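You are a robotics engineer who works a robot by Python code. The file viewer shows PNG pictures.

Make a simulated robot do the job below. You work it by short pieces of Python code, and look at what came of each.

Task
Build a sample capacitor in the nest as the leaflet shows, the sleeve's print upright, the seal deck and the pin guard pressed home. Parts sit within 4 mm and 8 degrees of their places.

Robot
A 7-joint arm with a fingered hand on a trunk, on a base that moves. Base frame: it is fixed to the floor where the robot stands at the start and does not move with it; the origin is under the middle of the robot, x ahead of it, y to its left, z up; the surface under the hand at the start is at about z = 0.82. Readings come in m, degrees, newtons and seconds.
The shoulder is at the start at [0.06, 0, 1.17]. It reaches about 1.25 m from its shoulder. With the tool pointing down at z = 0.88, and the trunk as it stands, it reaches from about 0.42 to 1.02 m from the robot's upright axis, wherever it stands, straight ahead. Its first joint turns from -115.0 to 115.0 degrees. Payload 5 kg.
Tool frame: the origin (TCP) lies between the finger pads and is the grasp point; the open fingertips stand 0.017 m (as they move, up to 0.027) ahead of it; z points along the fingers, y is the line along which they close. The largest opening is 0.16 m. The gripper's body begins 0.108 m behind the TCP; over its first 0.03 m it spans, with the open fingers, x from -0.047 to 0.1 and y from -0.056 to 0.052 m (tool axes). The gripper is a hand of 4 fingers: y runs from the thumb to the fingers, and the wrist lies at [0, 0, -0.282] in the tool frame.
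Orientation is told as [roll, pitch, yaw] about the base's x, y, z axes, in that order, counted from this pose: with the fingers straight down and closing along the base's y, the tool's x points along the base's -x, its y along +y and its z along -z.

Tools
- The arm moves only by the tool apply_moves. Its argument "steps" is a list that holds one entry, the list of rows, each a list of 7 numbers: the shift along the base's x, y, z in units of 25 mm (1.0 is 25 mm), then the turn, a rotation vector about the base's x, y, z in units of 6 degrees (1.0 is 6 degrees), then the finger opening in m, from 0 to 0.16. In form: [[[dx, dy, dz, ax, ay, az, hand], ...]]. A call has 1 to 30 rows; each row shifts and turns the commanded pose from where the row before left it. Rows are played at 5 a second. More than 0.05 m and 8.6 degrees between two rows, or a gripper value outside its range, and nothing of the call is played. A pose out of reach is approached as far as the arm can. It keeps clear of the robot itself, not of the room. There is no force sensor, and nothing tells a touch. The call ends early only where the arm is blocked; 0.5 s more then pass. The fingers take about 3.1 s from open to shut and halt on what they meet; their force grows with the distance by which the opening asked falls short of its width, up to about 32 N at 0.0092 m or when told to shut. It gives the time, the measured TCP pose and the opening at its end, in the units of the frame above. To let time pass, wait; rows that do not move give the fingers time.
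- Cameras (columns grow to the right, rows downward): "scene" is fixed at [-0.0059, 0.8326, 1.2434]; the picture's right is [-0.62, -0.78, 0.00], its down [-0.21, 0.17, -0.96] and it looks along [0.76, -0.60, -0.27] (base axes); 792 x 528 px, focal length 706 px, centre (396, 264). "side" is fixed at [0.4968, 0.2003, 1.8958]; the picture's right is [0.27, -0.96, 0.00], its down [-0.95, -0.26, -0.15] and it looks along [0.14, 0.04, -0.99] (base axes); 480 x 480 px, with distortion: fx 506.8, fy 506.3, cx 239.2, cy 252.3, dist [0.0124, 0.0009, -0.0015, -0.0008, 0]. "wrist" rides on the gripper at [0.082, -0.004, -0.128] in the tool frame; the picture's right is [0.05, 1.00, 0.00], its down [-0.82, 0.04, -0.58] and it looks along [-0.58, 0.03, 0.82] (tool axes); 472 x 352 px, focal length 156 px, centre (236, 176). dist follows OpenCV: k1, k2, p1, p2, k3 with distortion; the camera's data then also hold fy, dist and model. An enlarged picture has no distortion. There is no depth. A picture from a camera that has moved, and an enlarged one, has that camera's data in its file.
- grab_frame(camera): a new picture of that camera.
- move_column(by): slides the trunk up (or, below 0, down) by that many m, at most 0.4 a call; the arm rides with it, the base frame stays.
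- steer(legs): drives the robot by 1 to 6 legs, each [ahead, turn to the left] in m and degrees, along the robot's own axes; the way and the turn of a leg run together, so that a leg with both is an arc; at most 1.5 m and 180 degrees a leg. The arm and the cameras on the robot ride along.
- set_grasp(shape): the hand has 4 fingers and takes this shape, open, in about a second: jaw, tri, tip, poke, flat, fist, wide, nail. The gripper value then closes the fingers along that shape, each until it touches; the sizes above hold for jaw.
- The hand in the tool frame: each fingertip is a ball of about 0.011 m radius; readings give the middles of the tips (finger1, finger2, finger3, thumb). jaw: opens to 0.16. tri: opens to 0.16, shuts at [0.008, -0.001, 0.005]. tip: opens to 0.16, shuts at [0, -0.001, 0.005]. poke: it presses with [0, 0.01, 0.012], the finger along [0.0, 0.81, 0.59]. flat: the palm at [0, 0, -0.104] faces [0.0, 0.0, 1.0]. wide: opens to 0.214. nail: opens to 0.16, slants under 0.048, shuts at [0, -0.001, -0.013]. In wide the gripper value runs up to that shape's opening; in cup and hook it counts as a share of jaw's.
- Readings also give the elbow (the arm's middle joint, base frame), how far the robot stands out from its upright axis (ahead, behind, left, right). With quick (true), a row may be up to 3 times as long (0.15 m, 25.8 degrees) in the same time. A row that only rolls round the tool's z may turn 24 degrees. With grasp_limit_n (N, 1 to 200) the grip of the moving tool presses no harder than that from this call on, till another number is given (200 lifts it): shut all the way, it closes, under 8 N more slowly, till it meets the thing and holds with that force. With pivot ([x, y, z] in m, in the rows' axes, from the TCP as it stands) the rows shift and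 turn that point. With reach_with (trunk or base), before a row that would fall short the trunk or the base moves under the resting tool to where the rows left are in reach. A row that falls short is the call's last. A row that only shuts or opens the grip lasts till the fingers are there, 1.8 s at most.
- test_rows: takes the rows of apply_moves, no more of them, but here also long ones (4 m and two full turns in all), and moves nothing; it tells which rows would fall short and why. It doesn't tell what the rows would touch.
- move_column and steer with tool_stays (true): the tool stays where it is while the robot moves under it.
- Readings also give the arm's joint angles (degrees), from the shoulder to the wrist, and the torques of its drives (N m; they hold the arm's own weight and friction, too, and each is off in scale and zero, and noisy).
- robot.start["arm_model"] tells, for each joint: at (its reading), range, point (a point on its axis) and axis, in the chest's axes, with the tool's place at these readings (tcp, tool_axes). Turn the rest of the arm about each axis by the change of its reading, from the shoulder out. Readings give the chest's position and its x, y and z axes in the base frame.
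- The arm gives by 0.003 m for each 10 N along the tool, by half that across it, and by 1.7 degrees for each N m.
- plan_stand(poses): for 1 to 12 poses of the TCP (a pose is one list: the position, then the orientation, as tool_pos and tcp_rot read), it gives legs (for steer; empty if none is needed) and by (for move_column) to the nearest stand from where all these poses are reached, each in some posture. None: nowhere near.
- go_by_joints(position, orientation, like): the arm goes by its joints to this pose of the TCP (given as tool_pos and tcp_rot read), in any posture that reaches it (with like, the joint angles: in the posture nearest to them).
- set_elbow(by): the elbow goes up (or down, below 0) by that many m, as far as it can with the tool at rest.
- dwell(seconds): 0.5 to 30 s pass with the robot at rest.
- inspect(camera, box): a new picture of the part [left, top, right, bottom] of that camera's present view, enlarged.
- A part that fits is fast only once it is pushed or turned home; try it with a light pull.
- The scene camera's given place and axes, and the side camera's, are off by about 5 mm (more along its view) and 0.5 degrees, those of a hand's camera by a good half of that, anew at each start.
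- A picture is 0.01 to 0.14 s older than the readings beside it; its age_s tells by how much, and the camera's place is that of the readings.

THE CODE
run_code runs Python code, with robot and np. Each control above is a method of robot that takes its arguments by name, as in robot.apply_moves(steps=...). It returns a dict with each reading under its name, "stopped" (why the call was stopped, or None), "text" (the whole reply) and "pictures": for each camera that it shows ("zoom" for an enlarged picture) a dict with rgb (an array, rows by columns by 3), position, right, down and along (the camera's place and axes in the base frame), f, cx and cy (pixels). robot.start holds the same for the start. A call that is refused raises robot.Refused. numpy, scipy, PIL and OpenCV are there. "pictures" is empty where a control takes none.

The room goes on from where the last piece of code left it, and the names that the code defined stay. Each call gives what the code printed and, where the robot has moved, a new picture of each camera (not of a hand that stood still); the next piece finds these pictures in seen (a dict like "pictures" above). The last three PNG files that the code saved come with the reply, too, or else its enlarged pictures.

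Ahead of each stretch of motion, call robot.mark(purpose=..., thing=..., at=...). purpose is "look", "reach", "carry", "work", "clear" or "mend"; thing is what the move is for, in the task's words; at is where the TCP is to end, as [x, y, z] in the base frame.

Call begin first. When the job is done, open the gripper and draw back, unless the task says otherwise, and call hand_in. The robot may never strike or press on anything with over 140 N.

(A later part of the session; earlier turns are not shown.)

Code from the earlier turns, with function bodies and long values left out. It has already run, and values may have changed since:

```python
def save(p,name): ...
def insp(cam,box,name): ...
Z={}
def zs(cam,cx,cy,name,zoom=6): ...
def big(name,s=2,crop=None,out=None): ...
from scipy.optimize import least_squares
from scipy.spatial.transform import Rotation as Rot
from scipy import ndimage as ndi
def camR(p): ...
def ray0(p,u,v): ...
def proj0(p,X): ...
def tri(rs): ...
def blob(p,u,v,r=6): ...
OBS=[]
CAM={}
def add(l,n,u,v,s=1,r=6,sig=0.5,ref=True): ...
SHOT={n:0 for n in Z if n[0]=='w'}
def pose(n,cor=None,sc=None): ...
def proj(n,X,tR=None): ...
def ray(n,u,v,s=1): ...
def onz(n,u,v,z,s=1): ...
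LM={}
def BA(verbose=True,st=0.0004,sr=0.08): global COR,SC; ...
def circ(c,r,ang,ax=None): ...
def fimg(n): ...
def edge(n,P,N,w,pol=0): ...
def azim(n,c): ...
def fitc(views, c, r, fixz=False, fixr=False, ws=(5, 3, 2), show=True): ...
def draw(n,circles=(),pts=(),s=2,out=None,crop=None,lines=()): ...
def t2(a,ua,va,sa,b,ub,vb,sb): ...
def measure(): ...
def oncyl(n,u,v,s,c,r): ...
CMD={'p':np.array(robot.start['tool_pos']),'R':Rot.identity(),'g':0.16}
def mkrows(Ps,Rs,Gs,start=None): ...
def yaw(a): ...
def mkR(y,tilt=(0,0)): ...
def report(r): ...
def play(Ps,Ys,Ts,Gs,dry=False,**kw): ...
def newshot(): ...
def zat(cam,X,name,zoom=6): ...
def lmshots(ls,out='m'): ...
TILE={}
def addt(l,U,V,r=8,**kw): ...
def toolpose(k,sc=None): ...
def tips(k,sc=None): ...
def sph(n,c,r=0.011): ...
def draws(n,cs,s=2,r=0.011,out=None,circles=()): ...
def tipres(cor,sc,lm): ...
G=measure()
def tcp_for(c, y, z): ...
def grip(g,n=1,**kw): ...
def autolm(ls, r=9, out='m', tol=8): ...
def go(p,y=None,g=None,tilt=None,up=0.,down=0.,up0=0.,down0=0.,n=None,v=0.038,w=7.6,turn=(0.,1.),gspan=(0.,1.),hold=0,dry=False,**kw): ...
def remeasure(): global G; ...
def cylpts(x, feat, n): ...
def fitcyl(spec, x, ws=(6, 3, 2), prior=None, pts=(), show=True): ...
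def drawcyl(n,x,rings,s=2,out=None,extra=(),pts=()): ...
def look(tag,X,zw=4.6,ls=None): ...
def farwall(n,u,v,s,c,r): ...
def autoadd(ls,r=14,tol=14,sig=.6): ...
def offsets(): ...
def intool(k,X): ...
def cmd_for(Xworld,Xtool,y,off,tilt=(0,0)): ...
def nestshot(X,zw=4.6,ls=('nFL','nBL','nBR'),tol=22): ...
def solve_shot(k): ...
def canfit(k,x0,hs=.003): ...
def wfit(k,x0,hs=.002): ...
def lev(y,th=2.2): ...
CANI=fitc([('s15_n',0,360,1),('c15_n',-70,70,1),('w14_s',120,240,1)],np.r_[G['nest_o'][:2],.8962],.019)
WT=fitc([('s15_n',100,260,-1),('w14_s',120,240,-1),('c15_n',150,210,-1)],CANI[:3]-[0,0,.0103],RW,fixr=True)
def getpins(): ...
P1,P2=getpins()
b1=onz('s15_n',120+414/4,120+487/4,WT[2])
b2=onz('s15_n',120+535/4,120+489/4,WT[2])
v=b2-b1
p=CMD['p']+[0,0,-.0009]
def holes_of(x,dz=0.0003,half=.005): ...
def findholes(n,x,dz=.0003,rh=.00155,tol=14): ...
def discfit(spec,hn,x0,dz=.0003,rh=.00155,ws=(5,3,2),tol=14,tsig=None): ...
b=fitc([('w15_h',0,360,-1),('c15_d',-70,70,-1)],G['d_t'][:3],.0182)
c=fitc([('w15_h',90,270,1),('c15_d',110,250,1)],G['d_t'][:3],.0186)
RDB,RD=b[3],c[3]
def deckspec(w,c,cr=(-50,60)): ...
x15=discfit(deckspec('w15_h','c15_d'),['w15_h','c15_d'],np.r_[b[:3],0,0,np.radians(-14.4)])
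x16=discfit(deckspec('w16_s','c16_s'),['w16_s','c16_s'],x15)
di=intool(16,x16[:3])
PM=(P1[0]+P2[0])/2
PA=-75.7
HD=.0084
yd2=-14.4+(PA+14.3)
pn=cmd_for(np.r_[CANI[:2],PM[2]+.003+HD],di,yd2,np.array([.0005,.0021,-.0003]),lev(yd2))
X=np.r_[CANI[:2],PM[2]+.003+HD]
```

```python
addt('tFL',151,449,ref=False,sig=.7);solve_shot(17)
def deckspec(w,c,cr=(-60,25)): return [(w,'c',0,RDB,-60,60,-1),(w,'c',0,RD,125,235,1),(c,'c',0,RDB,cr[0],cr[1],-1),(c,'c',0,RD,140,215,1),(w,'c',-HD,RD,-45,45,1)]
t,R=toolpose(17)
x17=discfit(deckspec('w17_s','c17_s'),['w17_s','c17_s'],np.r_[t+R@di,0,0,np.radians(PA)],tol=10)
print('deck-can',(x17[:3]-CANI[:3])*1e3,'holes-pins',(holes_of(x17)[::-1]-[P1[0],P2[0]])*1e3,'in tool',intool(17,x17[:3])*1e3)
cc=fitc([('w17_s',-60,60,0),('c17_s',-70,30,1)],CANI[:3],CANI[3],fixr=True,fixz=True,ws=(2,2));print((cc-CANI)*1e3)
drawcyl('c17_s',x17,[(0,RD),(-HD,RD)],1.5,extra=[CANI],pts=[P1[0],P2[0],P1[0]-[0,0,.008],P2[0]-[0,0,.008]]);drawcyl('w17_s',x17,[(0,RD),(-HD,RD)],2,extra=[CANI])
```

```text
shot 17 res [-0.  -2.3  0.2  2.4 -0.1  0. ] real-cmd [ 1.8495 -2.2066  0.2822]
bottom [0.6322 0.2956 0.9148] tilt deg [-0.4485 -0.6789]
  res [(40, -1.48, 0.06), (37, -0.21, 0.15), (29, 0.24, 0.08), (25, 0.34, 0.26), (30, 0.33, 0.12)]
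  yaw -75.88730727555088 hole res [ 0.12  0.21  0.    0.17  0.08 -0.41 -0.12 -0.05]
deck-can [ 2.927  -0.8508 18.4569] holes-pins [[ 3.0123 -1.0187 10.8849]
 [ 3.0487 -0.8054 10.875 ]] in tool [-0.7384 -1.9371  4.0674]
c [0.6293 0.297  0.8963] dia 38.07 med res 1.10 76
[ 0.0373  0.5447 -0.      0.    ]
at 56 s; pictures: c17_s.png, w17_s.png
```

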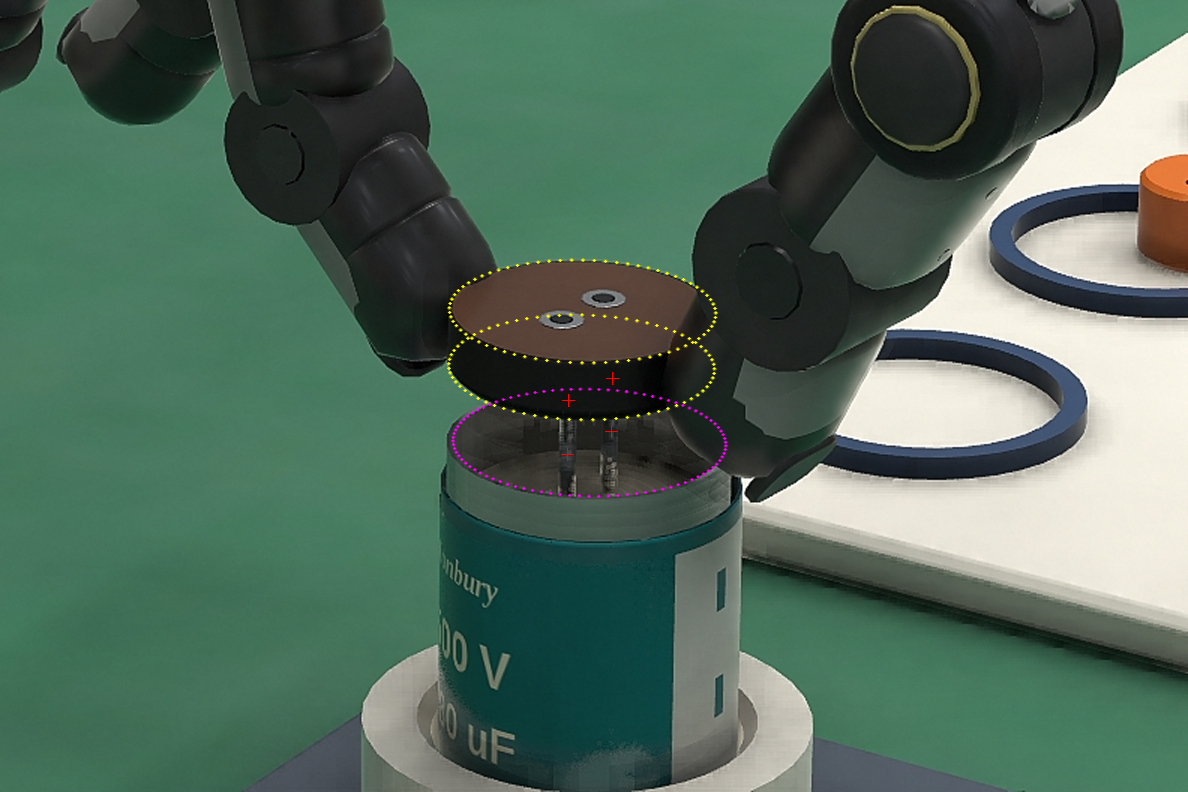

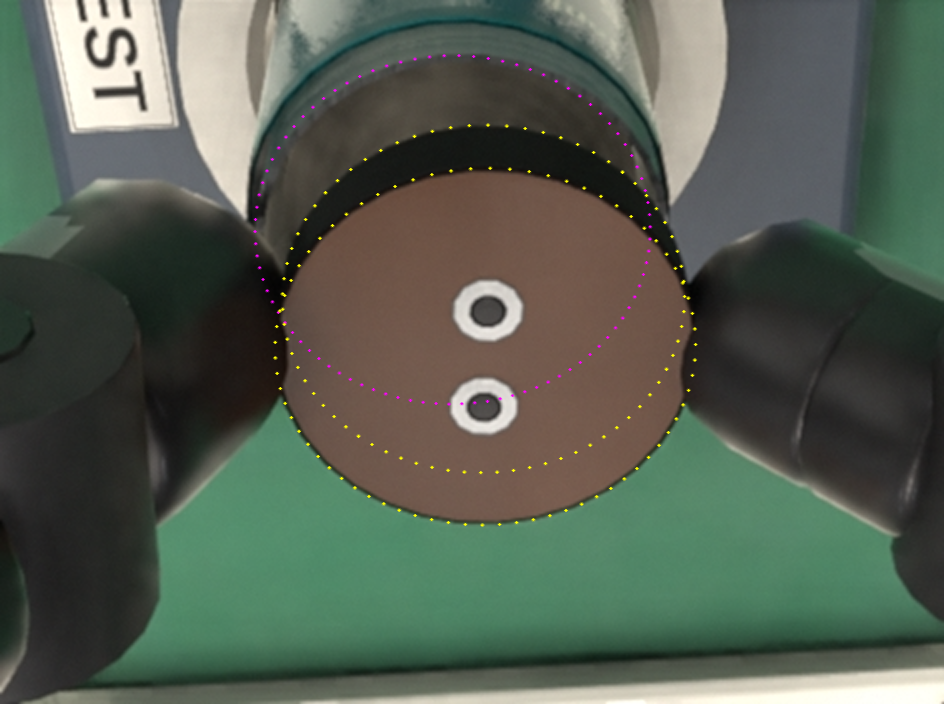

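```python
def lmfix(k,ls,tol=22):
    OBS[:]=[o for o in OBS if not(CAM[o[1]]=='wrist' and SHOT[o[1]]==k)]
    lmshots(list(ls))
    for l in ls:
        n=TILE[l][0];u,v=proj(n,LM[l])[0];g=np.asarray(Z[n]['rgb']).astype(float).mean(2)
        rr=.0013 if l[0]=='g' else .0018
        sc=np.linalg.norm(proj(n,circ(LM[l],rr,np.arange(0,360,30.)))-[u,v],axis=1).mean()
        a=ndi.gaussian_filter(np.log(g+10),sc*.45)-ndi.gaussian_filter(np.log(g+10),sc*1.2)
        yy,xx=np.mgrid[:g.shape[0],:g.shape[1]];i=np.argmin(np.where(np.hypot(xx-u,yy-v)<(tol if l[0]!='g' else min(tol,11)),a,1e9))
        c=fitc([(n,0,360,1)],onz(n,xx.flat[i]+.5,yy.flat[i]+.5,LM[l][2]),rr,fixz=True,ws=(3,2,2),show=False)
        u1,v1=proj(n,c[:3])[0];print(l,'shift',round(u1-u,1),round(v1-v,1),'dia',round(c[3]*2e3,2));OBS.append((l,n,u1,v1,.5))
    solve_shot(k)
lmfix(17,['nFL','nBL','tFL','g1','g2'],tol=12)
def rimcheck(k,c=CANI):
    w='w%d_s'%k
    a=fitc([(w,-75,75,-1)],c[:3],c[3],fixr=True,fixz=True,ws=(4,2,2),show=False);print('wrist sees can rim at',(a-c)[:2]*1e3)
    a=fitc([('c%d_s'%k,-80,30,1)],c[:3],c[3],fixr=True,fixz=True,ws=(2,2),show=False);print('scene sees can rim at',(a-c)[:2]*1e3)
t,R=toolpose(17)
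def deckspec(w,c,cr=(-60,25)): return [(w,'c',0,.01815,-60,60,-1),(w,'c',0,RD,125,235,1),(c,'c',0,RDB,cr[0],cr[1],-1),(c,'c',0,RD,140,215,1),(w,'c',-HD,RD,-45,45,1)]
x17=discfit(deckspec('w17_s','c17_s'),['w17_s','c17_s'],np.r_[t+R@di,0,0,np.radians(PA)],tol=10)
print('deck-can',(x17[:3]-CANI[:3])*1e3,'holes-pins',(holes_of(x17)[::-1]-[P1[0],P2[0]])*1e3,'in tool',intool(17,x17[:3])*1e3)
rimcheck(17)
drawcyl('w17_s',x17,[(0,RD),(-HD,RD)],2,extra=[CANI,G['nest_o']])
```

```text
nFL shift 6.0 1.3 dia 3.64
nBL shift 5.8 4.5 dia 3.65
tFL shift -0.0 0.2 dia 3.12
g1 shift -2.6 1.5 dia 2.3
g2 shift -2.7 1.6 dia 2.43
shot 17 res [ 0.1 -0.4 -0.1  0.4 -0.3  0.   0.3  0.1  0.2 -0.1] real-cmd [ 0.856  -1.8851  0.1426]
bottom [0.6311 0.2963 0.9153] tilt deg [-0.2428 -0.7429]
  res [(40, -0.26, 0.13), (37, -0.01, 0.09), (29, 0.1, 0.11), (25, 0.14, 0.2), (30, 0.95, 0.16)]
  yaw -75.65180707051667 hole res [ 0.08  0.28  0.14  0.11  0.96 -0.21  0.88  0.07]
deck-can [ 1.8177 -0.1692 18.9385] holes-pins [[ 1.8827 -0.3432 11.3822]
 [ 1.959  -0.12   11.3407]] in tool [-0.3451 -1.9391  3.4483]
wrist sees can rim at [0.061  0.0637]
scene sees can rim at [-0.4405  1.0239]
at 56 s; pictures: m.png, w17_s.png
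```

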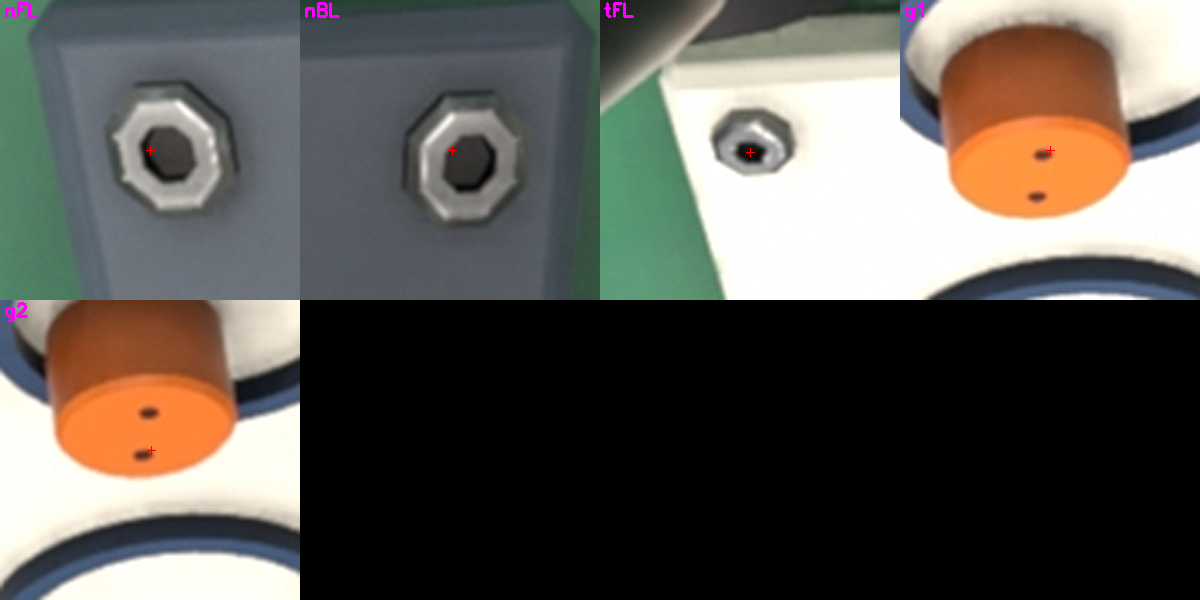

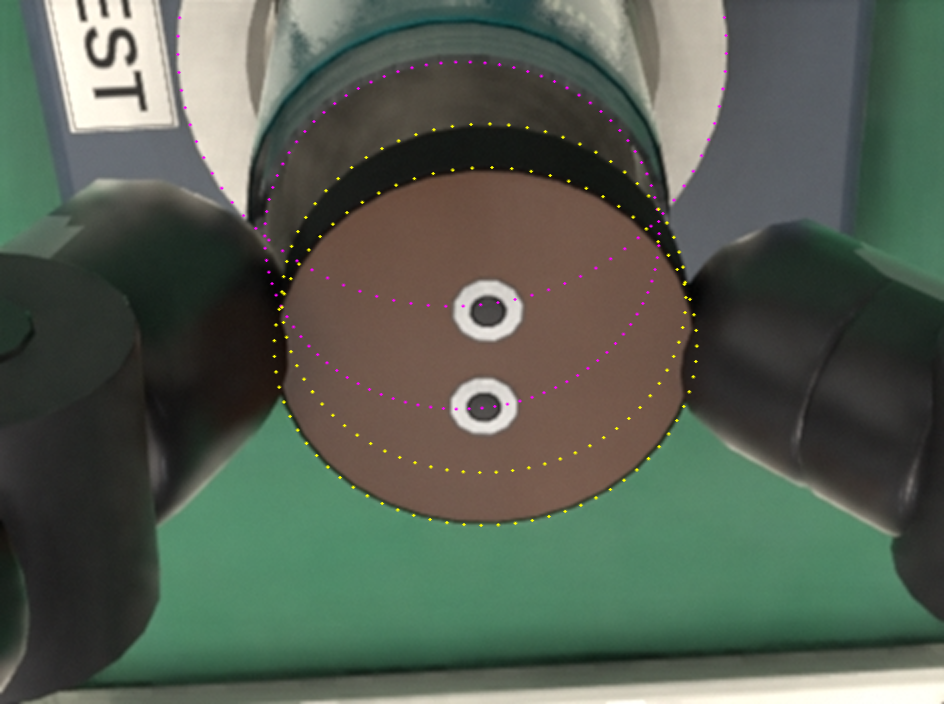

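```python
p0=CMD['p'].copy();d=np.array([-.0018,.0001,0])
def steps(ds,g=None,ys=None,**kw):
    p0=CMD['p'].copy();n=len(ds)
    gs=[CMD['g']]*n if g is None else (g if hasattr(g,'__len__') else [g]*n)
    return play([p0+np.array(d)*1e-3 for d in ds],[CMD['yaw']]*n if ys is None else ys,[CMD['tilt']]*n,gs,**kw)
r=steps([[-1.2,.1,-.7],[-1.85,.1,-1.6],[-1.85,.1,-2.0]])
def deckcheck(xprev,dz):
    k=newshot();lmfix(k,['nFL','nBL','tFL','g1','g2'])
    t,R=toolpose(k);X=t+R@di
    zat('wrist',X,'w%d_s'%k,5.5);zat('scene',CANI[:3]+[0,0,.007],'c%d_s'%k)
    w,c='w%d_s'%k,'c%d_s'%k
    x=discfit(deckspec(w,c),[w,c],np.r_[X,xprev[3:]],tol=10)
    print('deck-can',(x[:3]-CANI[:3])*1e3,'holes-pins',(holes_of(x)[::-1]-[P1[0],P2[0]])*1e3,'in tool',intool(k,x[:3])*1e3)
    rimcheck(k)
    drawcyl(c,x,[(-HD,RD)],1.5);big(w);return x
di=intool(17,x17[:3])
x18=deckcheck(x17,0)
```

```text
rows 3 max step mm 1.4 deg 0.0
t 56.6 stopped None cmd [0.6301 0.2991 0.9167] -75.8 [ 0.5397 -2.1328] 
 meas [0.6292, 0.2985, 0.9153] [2.2, 0.2, -75.7] gap 0.033 
 tips [[0.0293, 0.1006, 0.0023], [0.0003, 0.0257, 0.0062], [-0.0303, 0.1059, 0.0015], [-0.0007, -0.0302, 0.0035]] 
 q [-34.2, 36.5, -8.3, 108.4, 8.4, 33.4, 6.4] tq [1.43, -39.77, -0.95, -9.88, -0.45, -0.11, 0.36] chest [-0.0008, 0.0005, 1.1694]
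nFL shift -1.2 2.2 dia 3.66
nBL shift 0.2 1.3 dia 3.66
tFL shift -0.3 2.9 dia 3.29
g1 shift 0.5 2.5 dia 2.35
g2 shift 0.6 2.4 dia 2.41
shot 18 res [-0.1 -0.3  0.1  0.4 -0.1 -0.3  0.2 -0.  -0.1  0.1] real-cmd [ 0.678  -1.574   0.0255]
bottom [0.6291 0.2968 0.9133] tilt deg [-0.1657 -0.7156]
  res [(40, -0.22, 0.14), (37, 0.01, 0.12), (29, 0.12, 0.11), (25, 0.1, 0.12), (27, 1.09, 0.15)]
  yaw -75.62838343942971 hole res [ 0.12  0.26  0.19  0.09  0.58 -0.24  0.5   0.02]
deck-can [-0.234   0.3165 16.9513] holes-pins [[-0.1708  0.1417  9.4022]
 [-0.0904  0.3658  9.3465]] in tool [-0.2651 -1.9385  3.3187]
wrist sees can rim at [0.0326 0.187 ]
scene sees can rim at [-0.207  1.032]
at 57 s; pictures: scene, wrist, side, m.png, c18_s.png, w18_s.png
```

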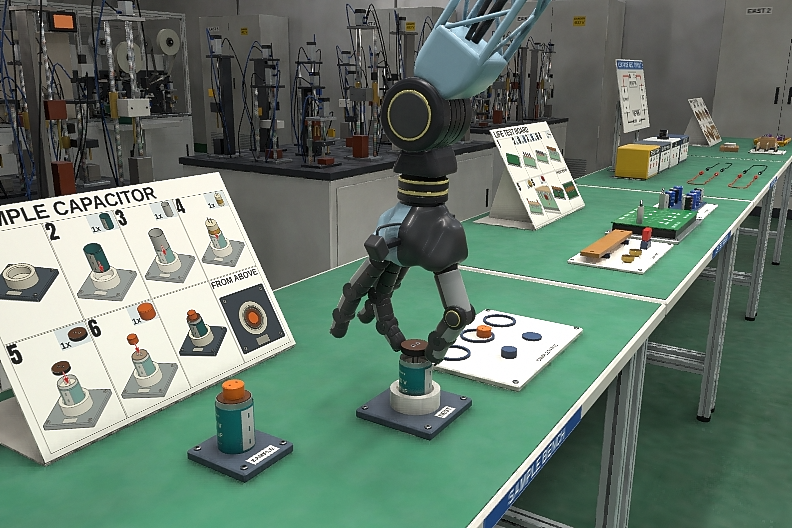

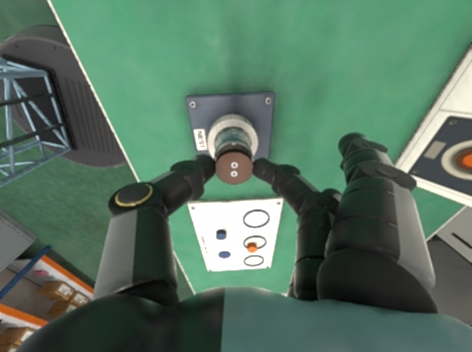

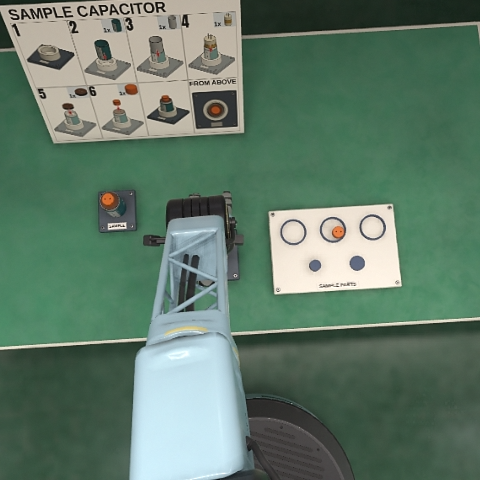

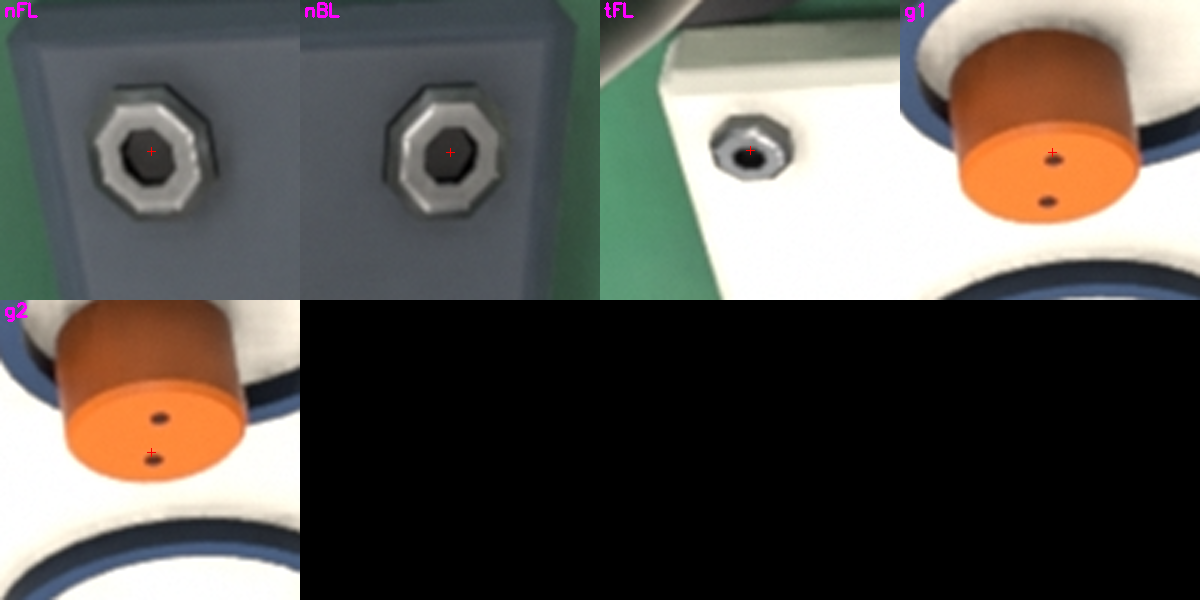

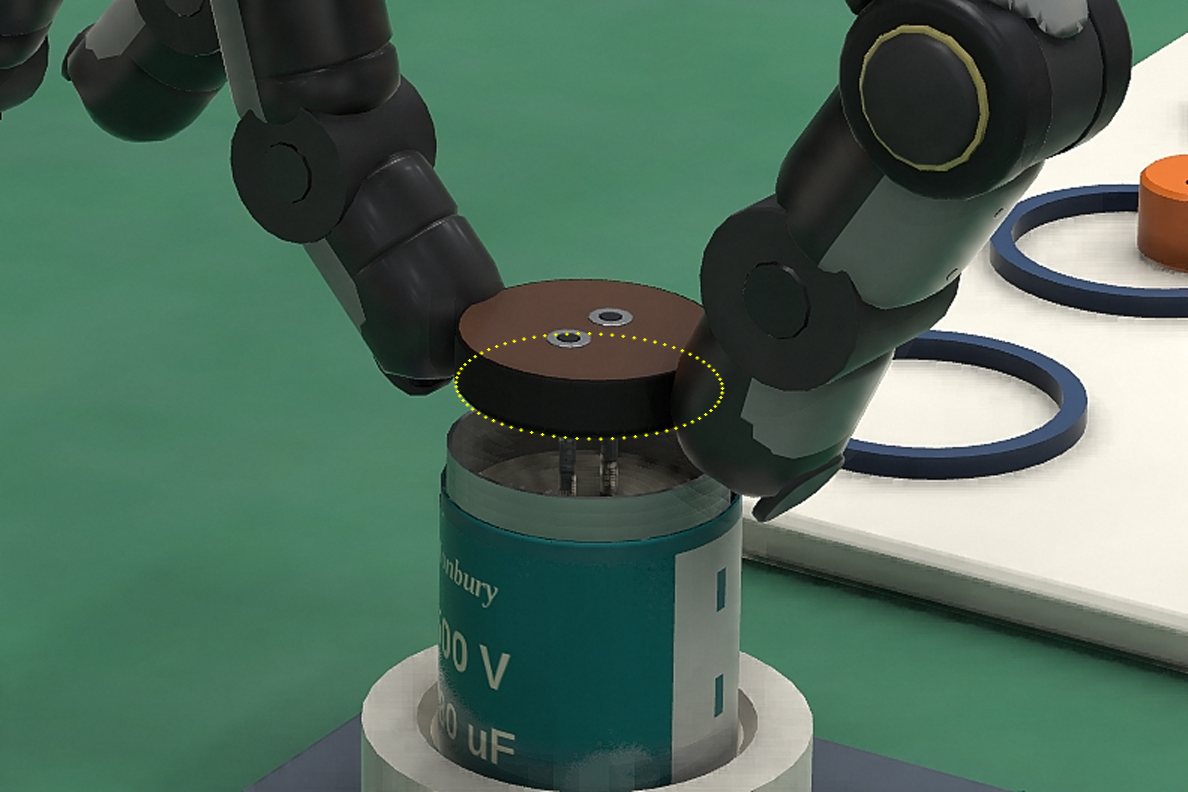

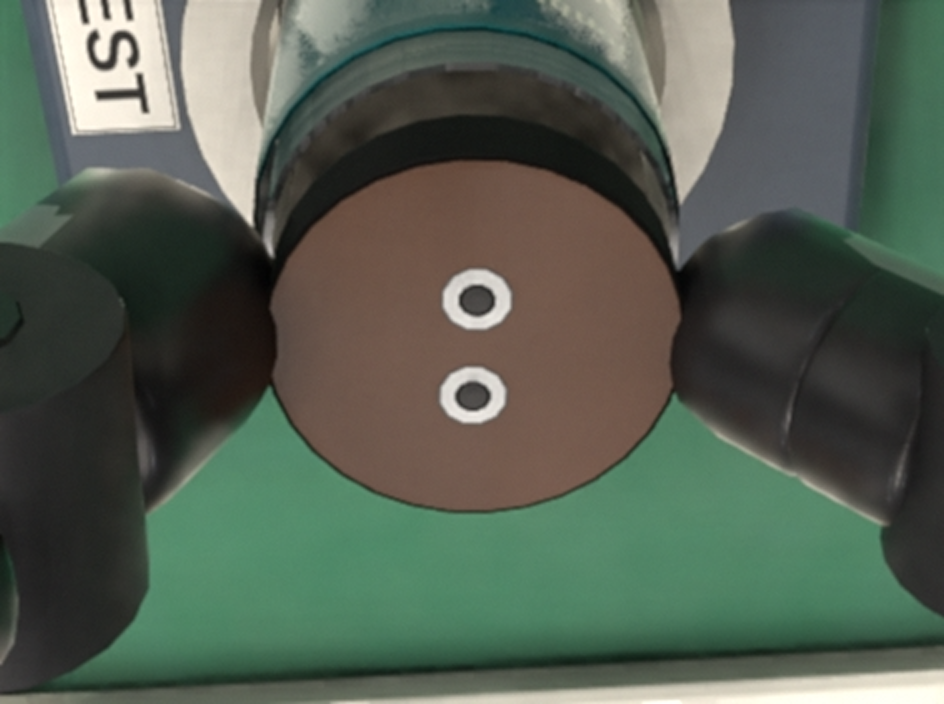

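```python
r=steps([[.05,-.1,-.8],[.05,-.15,-1.8],[.05,-.15,-3],[.05,-.15,-4.2],[.05,-.15,-5.3],[.05,-.15,-6]])
x19=deckcheck(x18,0)
```

```text
rows 6 max step mm 1.2 deg 0.0
t 58.3 stopped None cmd [0.6301 0.2989 0.9107] -75.8 [ 0.5397 -2.1328] 
 meas [0.6296, 0.2974, 0.9099] [2.2, 0.2, -75.7] gap 0.0329 
 tips [[0.0293, 0.1006, 0.0023], [0.0003, 0.0257, 0.0062], [-0.0303, 0.1059, 0.0015], [-0.0007, -0.0302, 0.0035]] 
 q [-34.1, 36.8, -8.2, 108.6, 8.5, 32.9, 6.3] tq [1.92, -38.99, -0.77, -10.12, -0.44, -0.27, 0.34] chest [-0.0009, 0.0006, 1.1694]
nFL shift -1.7 -0.4 dia 3.63
nBL shift -2.2 -1.5 dia 3.61
tFL shift -0.5 -0.2 dia 3.28
g1 shift 0.1 -0.4 dia 2.33
g2 shift -0.0 -0.4 dia 2.42
shot 19 res [-0.2 -0.3  0.3  0.5 -0.1 -0.2 -0.1  0.   0.1 -0.1] real-cmd [-0.4783 -1.7503  0.8295]
bottom [0.628  0.2965 0.9082] tilt deg [-0.135  -0.7322]
  res [(40, -0.09, 0.13), (37, -0.07, 0.11), (29, 0.05, 0.07), (25, 0.07, 0.17), (21, 1.38, 0.14)]
  yaw -75.516650063965 hole res [ 0.01  0.2   0.04  0.05  0.2  -0.26  0.2  -0.01]
deck-can [-1.3539  0.0455 11.8323] holes-pins [[-1.3003 -0.1319  4.2853]
 [-1.201   0.097   4.2254]] in tool [-0.2071 -1.9327  3.2434]
wrist sees can rim at [ 0.576  -0.5064]
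scene sees can rim at [-0.3513  1.0003]
at 58 s; pictures: scene, wrist, side, m.png, c19_s.png, w19_s.png
```

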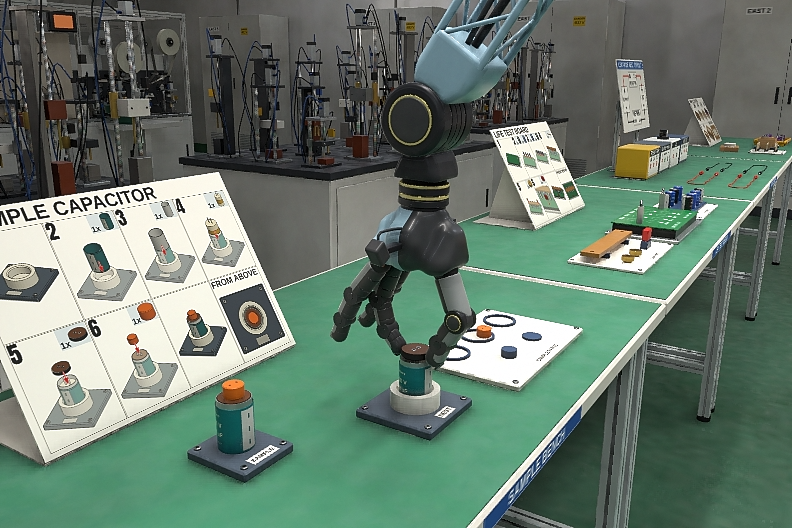

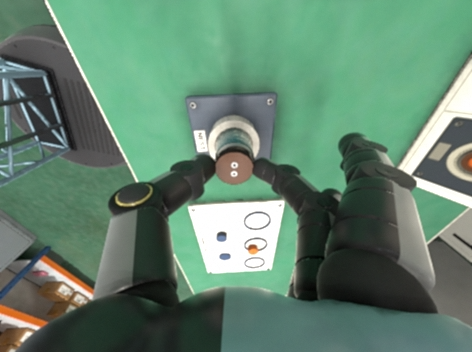

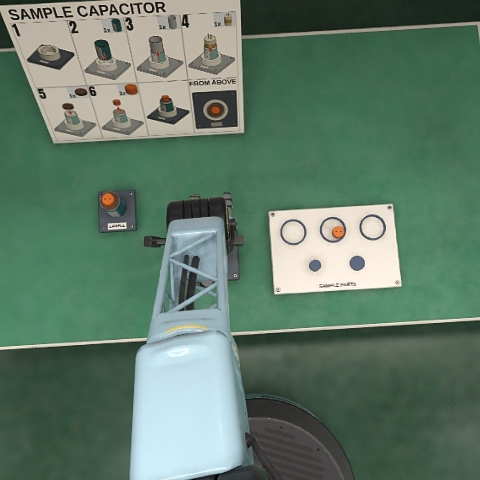

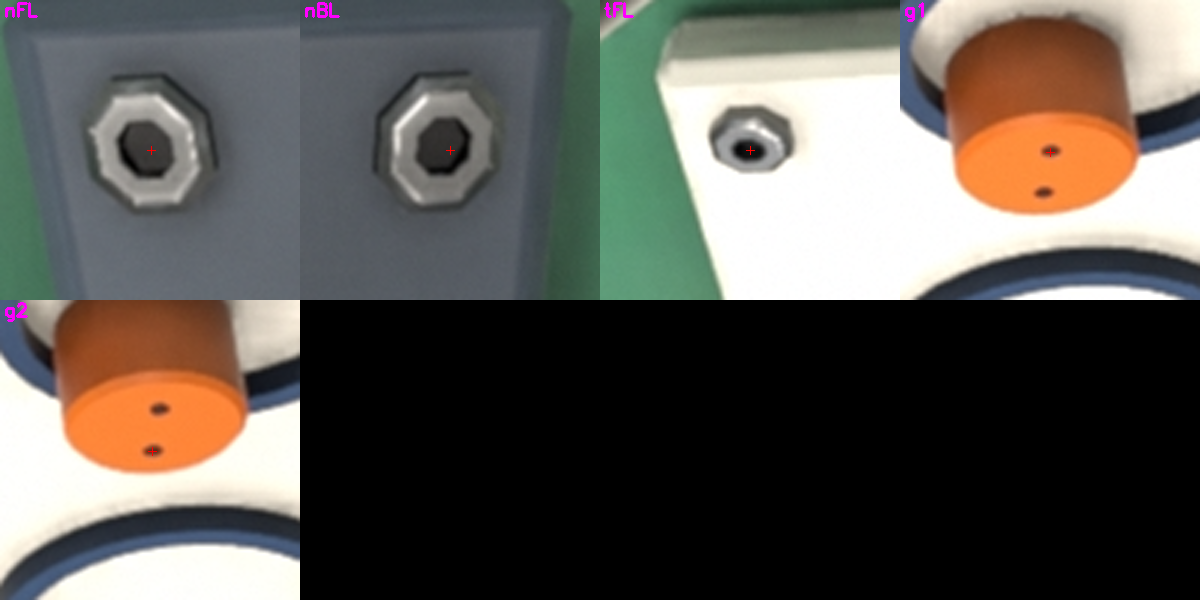

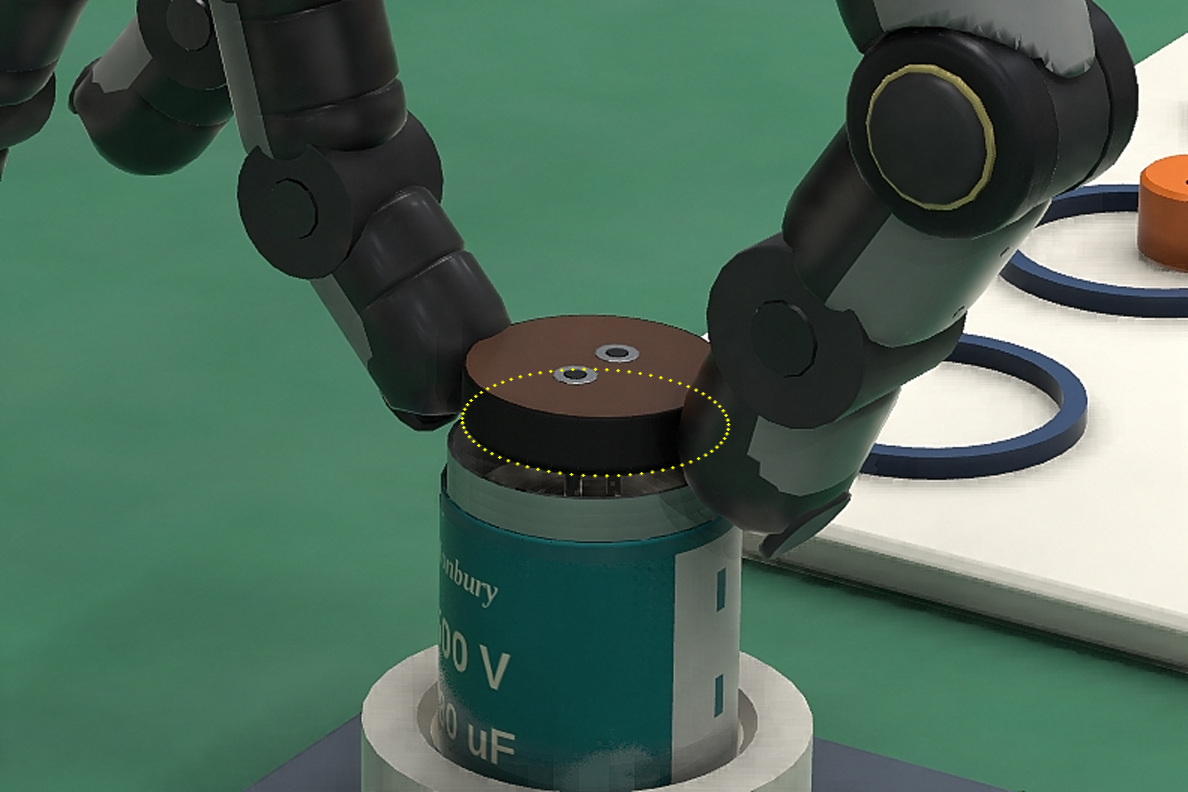

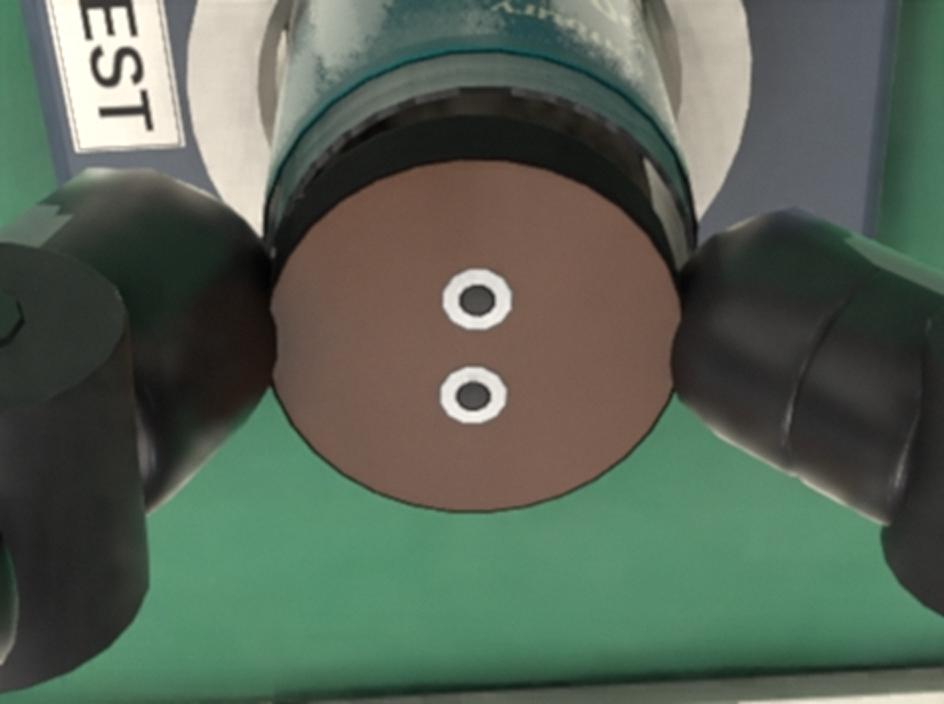

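```python
r=steps([[.7,.05,-.6],[1.1,.1,-1.4],[1.1,.1,-2.2]])
x20=deckcheck(x19,0)
```

```text
rows 3 max step mm 0.9 deg 0.0
t 59.1 stopped None cmd [0.6312 0.299  0.9085] -75.8 [ 0.5397 -2.1328] 
 meas [0.6296, 0.2988, 0.9072] [2.2, 0.2, -75.7] gap 0.0329 
 tips [[0.0293, 0.1006, 0.0023], [0.0003, 0.0257, 0.0062], [-0.0303, 0.1059, 0.0015], [-0.0007, -0.0302, 0.0035]] 
 q [-34.1, 37.1, -8.1, 108.4, 8.5, 32.8, 6.3] tq [1.41, -39.8, -0.67, -9.65, -0.47, -0.27, 0.38] chest [-0.001, 0.0005, 1.1694]
nFL shift 0.8 -2.0 dia 3.63
nBL shift 1.8 -2.9 dia 3.64
tFL shift 1.2 -0.4 dia 3.3
g1 shift 1.5 -0.5 dia 2.28
g2 shift 1.4 -0.5 dia 2.47
shot 20 res [ 0.  -0.3  0.   0.5 -0.3 -0.3  0.   0.   0.3  0.1] real-cmd [-0.227  -1.2245  1.0522]
bottom [0.6293 0.2972 0.9061] tilt deg [-0.1231 -0.7207]
  res [(40, 0.04, 0.12), (37, -0.21, 0.13), (29, 0.02, 0.08), (25, 0.1, 0.14), (29, -1.91, 0.01)]
  yaw -75.55224234948065 hole res [ 0.06  0.02  0.06 -0.15  0.15 -0.31  0.1  -0.05]
deck-can [-0.0276  0.6806  9.8178] holes-pins [[0.029  0.504  2.272 ]
 [0.1224 0.7313 2.2095]] in tool [-0.1927 -1.9567  3.2795]
wrist sees can rim at [ 0.0167 -0.4384]
scene sees can rim at [-0.3035  1.0622]
at 59 s; pictures: scene, wrist, side, m.png, c20_s.png, w20_s.png
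```

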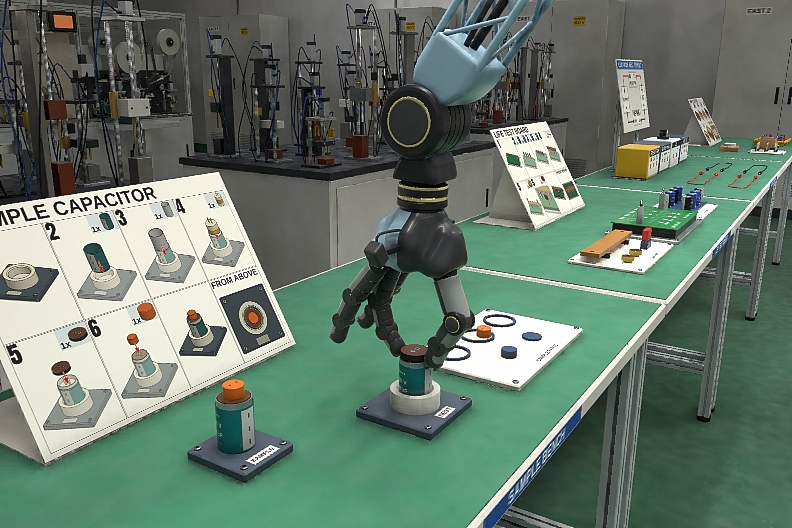

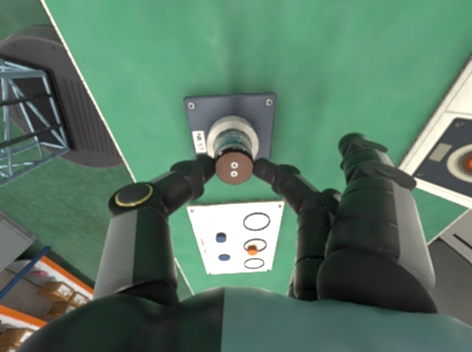

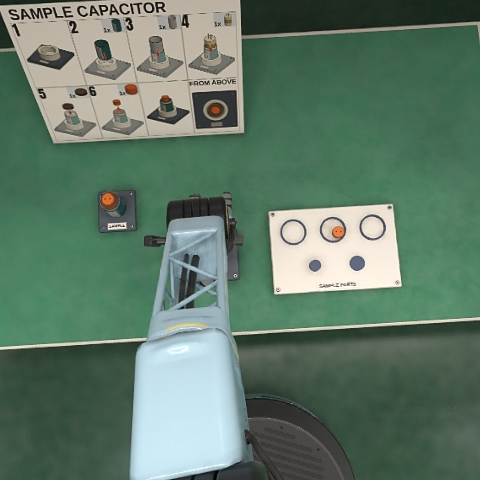

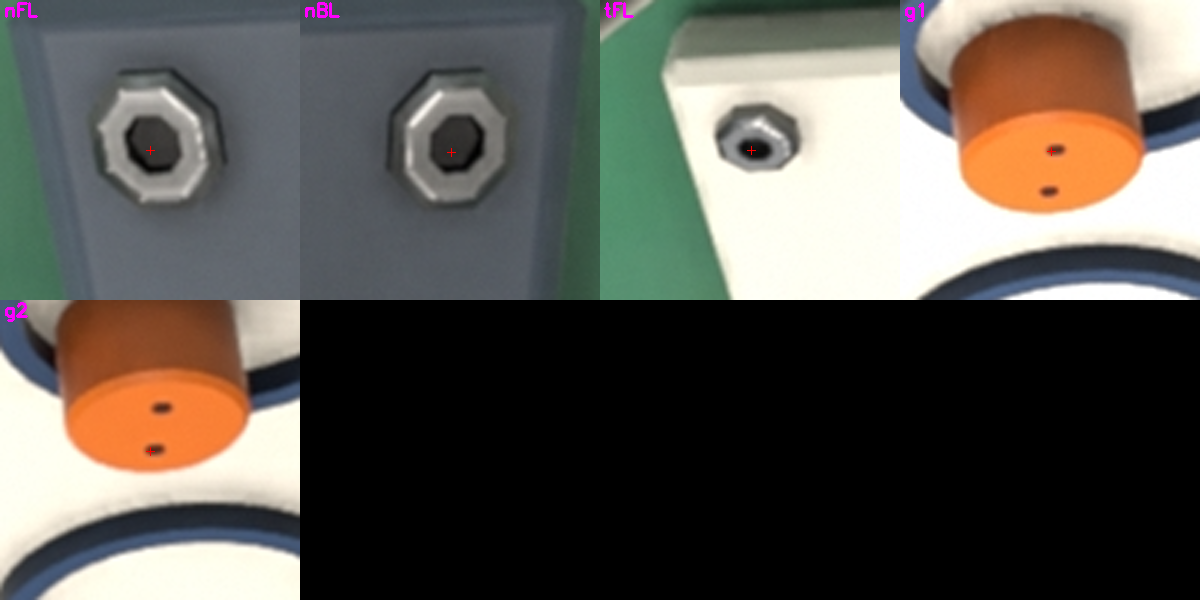

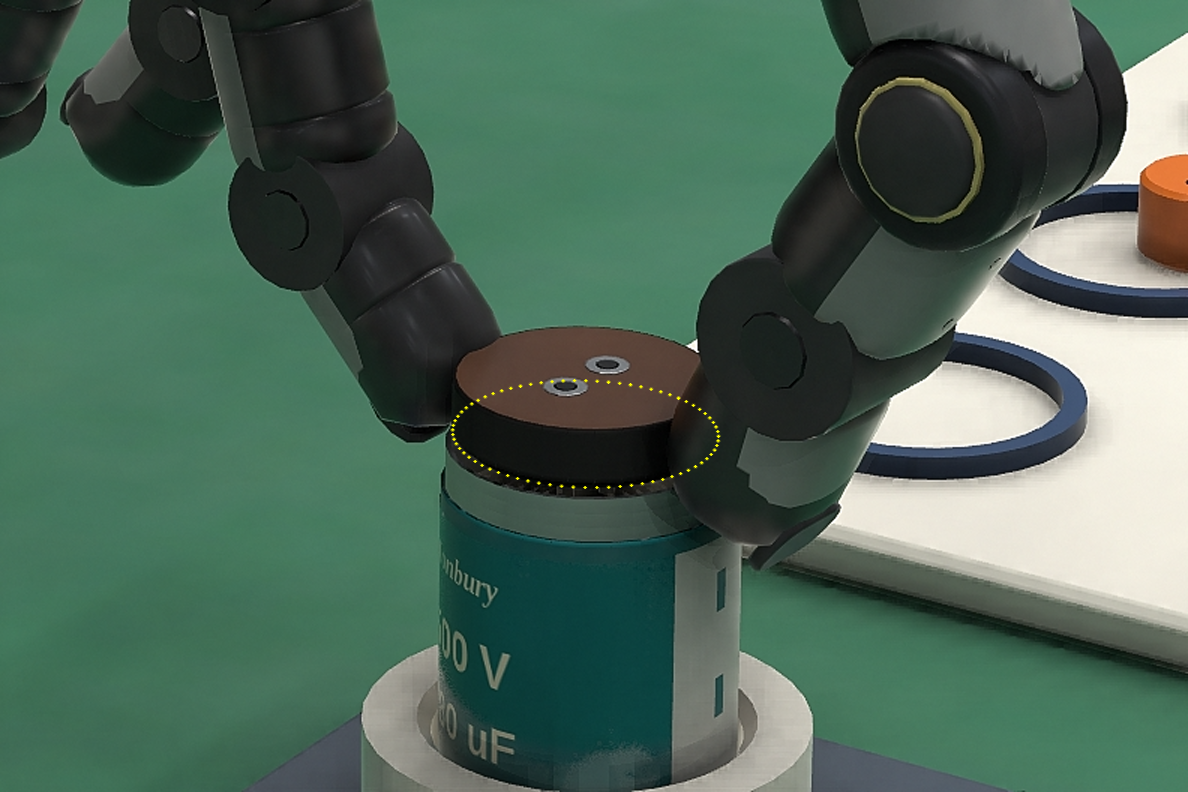

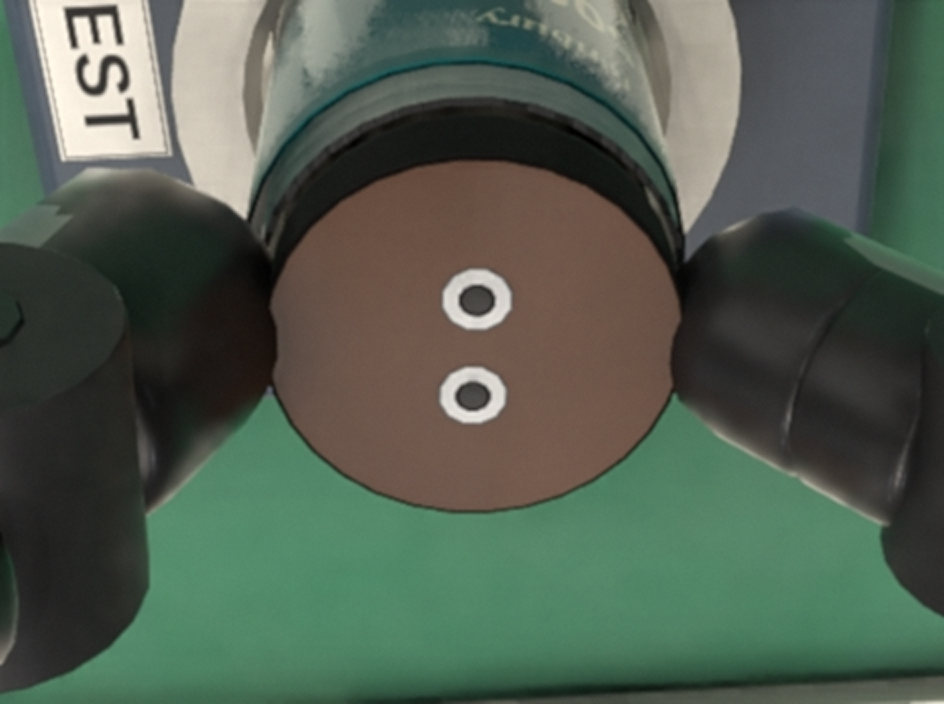

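```python
r=steps([[.05,-.55,-.4],[.05,-.6,-1.1],[.05,-.6,-2.0],[.05,-.6,-3.0]])
x21=deckcheck(x20,0)
```

```text
rows 4 max step mm 1.0 deg 0.0
t 60.2 stopped None cmd [0.6313 0.2984 0.9055] -75.8 [ 0.5397 -2.1328] 
 meas [0.63, 0.2987, 0.9049] [2.2, 0.2, -75.7] gap 0.0332 
 tips [[0.0293, 0.1006, 0.0023], [0.0003, 0.0257, 0.0062], [-0.0303, 0.1059, 0.0015], [-0.0007, -0.0302, 0.0035]] 
 q [-34.0, 37.4, -8.0, 108.4, 8.5, 32.4, 6.2] tq [2.21, -37.91, -0.72, -8.64, -0.45, -0.26, 0.28] chest [-0.001, 0.0005, 1.1695]
nFL shift 2.1 3.6 dia 3.6
nBL shift -0.0 2.3 dia 3.65
tFL shift 2.5 0.5 dia 3.26
g1 shift 1.6 -0.4 dia 2.33
g2 shift 1.7 -0.4 dia 2.46
shot 21 res [ 0.  -0.5  0.1  0.5 -0.3  0.   0.1 -0.1 -0.  -0.1] real-cmd [-0.1278 -1.2067  0.9934]
bottom [0.6295 0.2965 0.9031] tilt deg [-0.1043 -0.9291]
  res [(40, -0.13, 0.15), (37, -0.08, 0.09), (29, 0.09, 0.11), (25, 0.14, 0.21), (30, 0.89, 0.5)]
  yaw -75.6325364204485 hole res [ 0.18  0.12  0.3  -0.    0.6  -0.29  0.48 -0.07]
deck-can [0.1777 0.0295 6.8003] holes-pins [[ 0.2401 -0.1455 -0.7483]
 [ 0.3197  0.0783 -0.8051]] in tool [-0.2737 -1.9228  3.2363]
wrist sees can rim at [0.3818 0.3671]
scene sees can rim at [0.0826 0.969 ]
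at 60 s; pictures: scene, wrist, side, m.png, c21_s.png, w21_s.png
```

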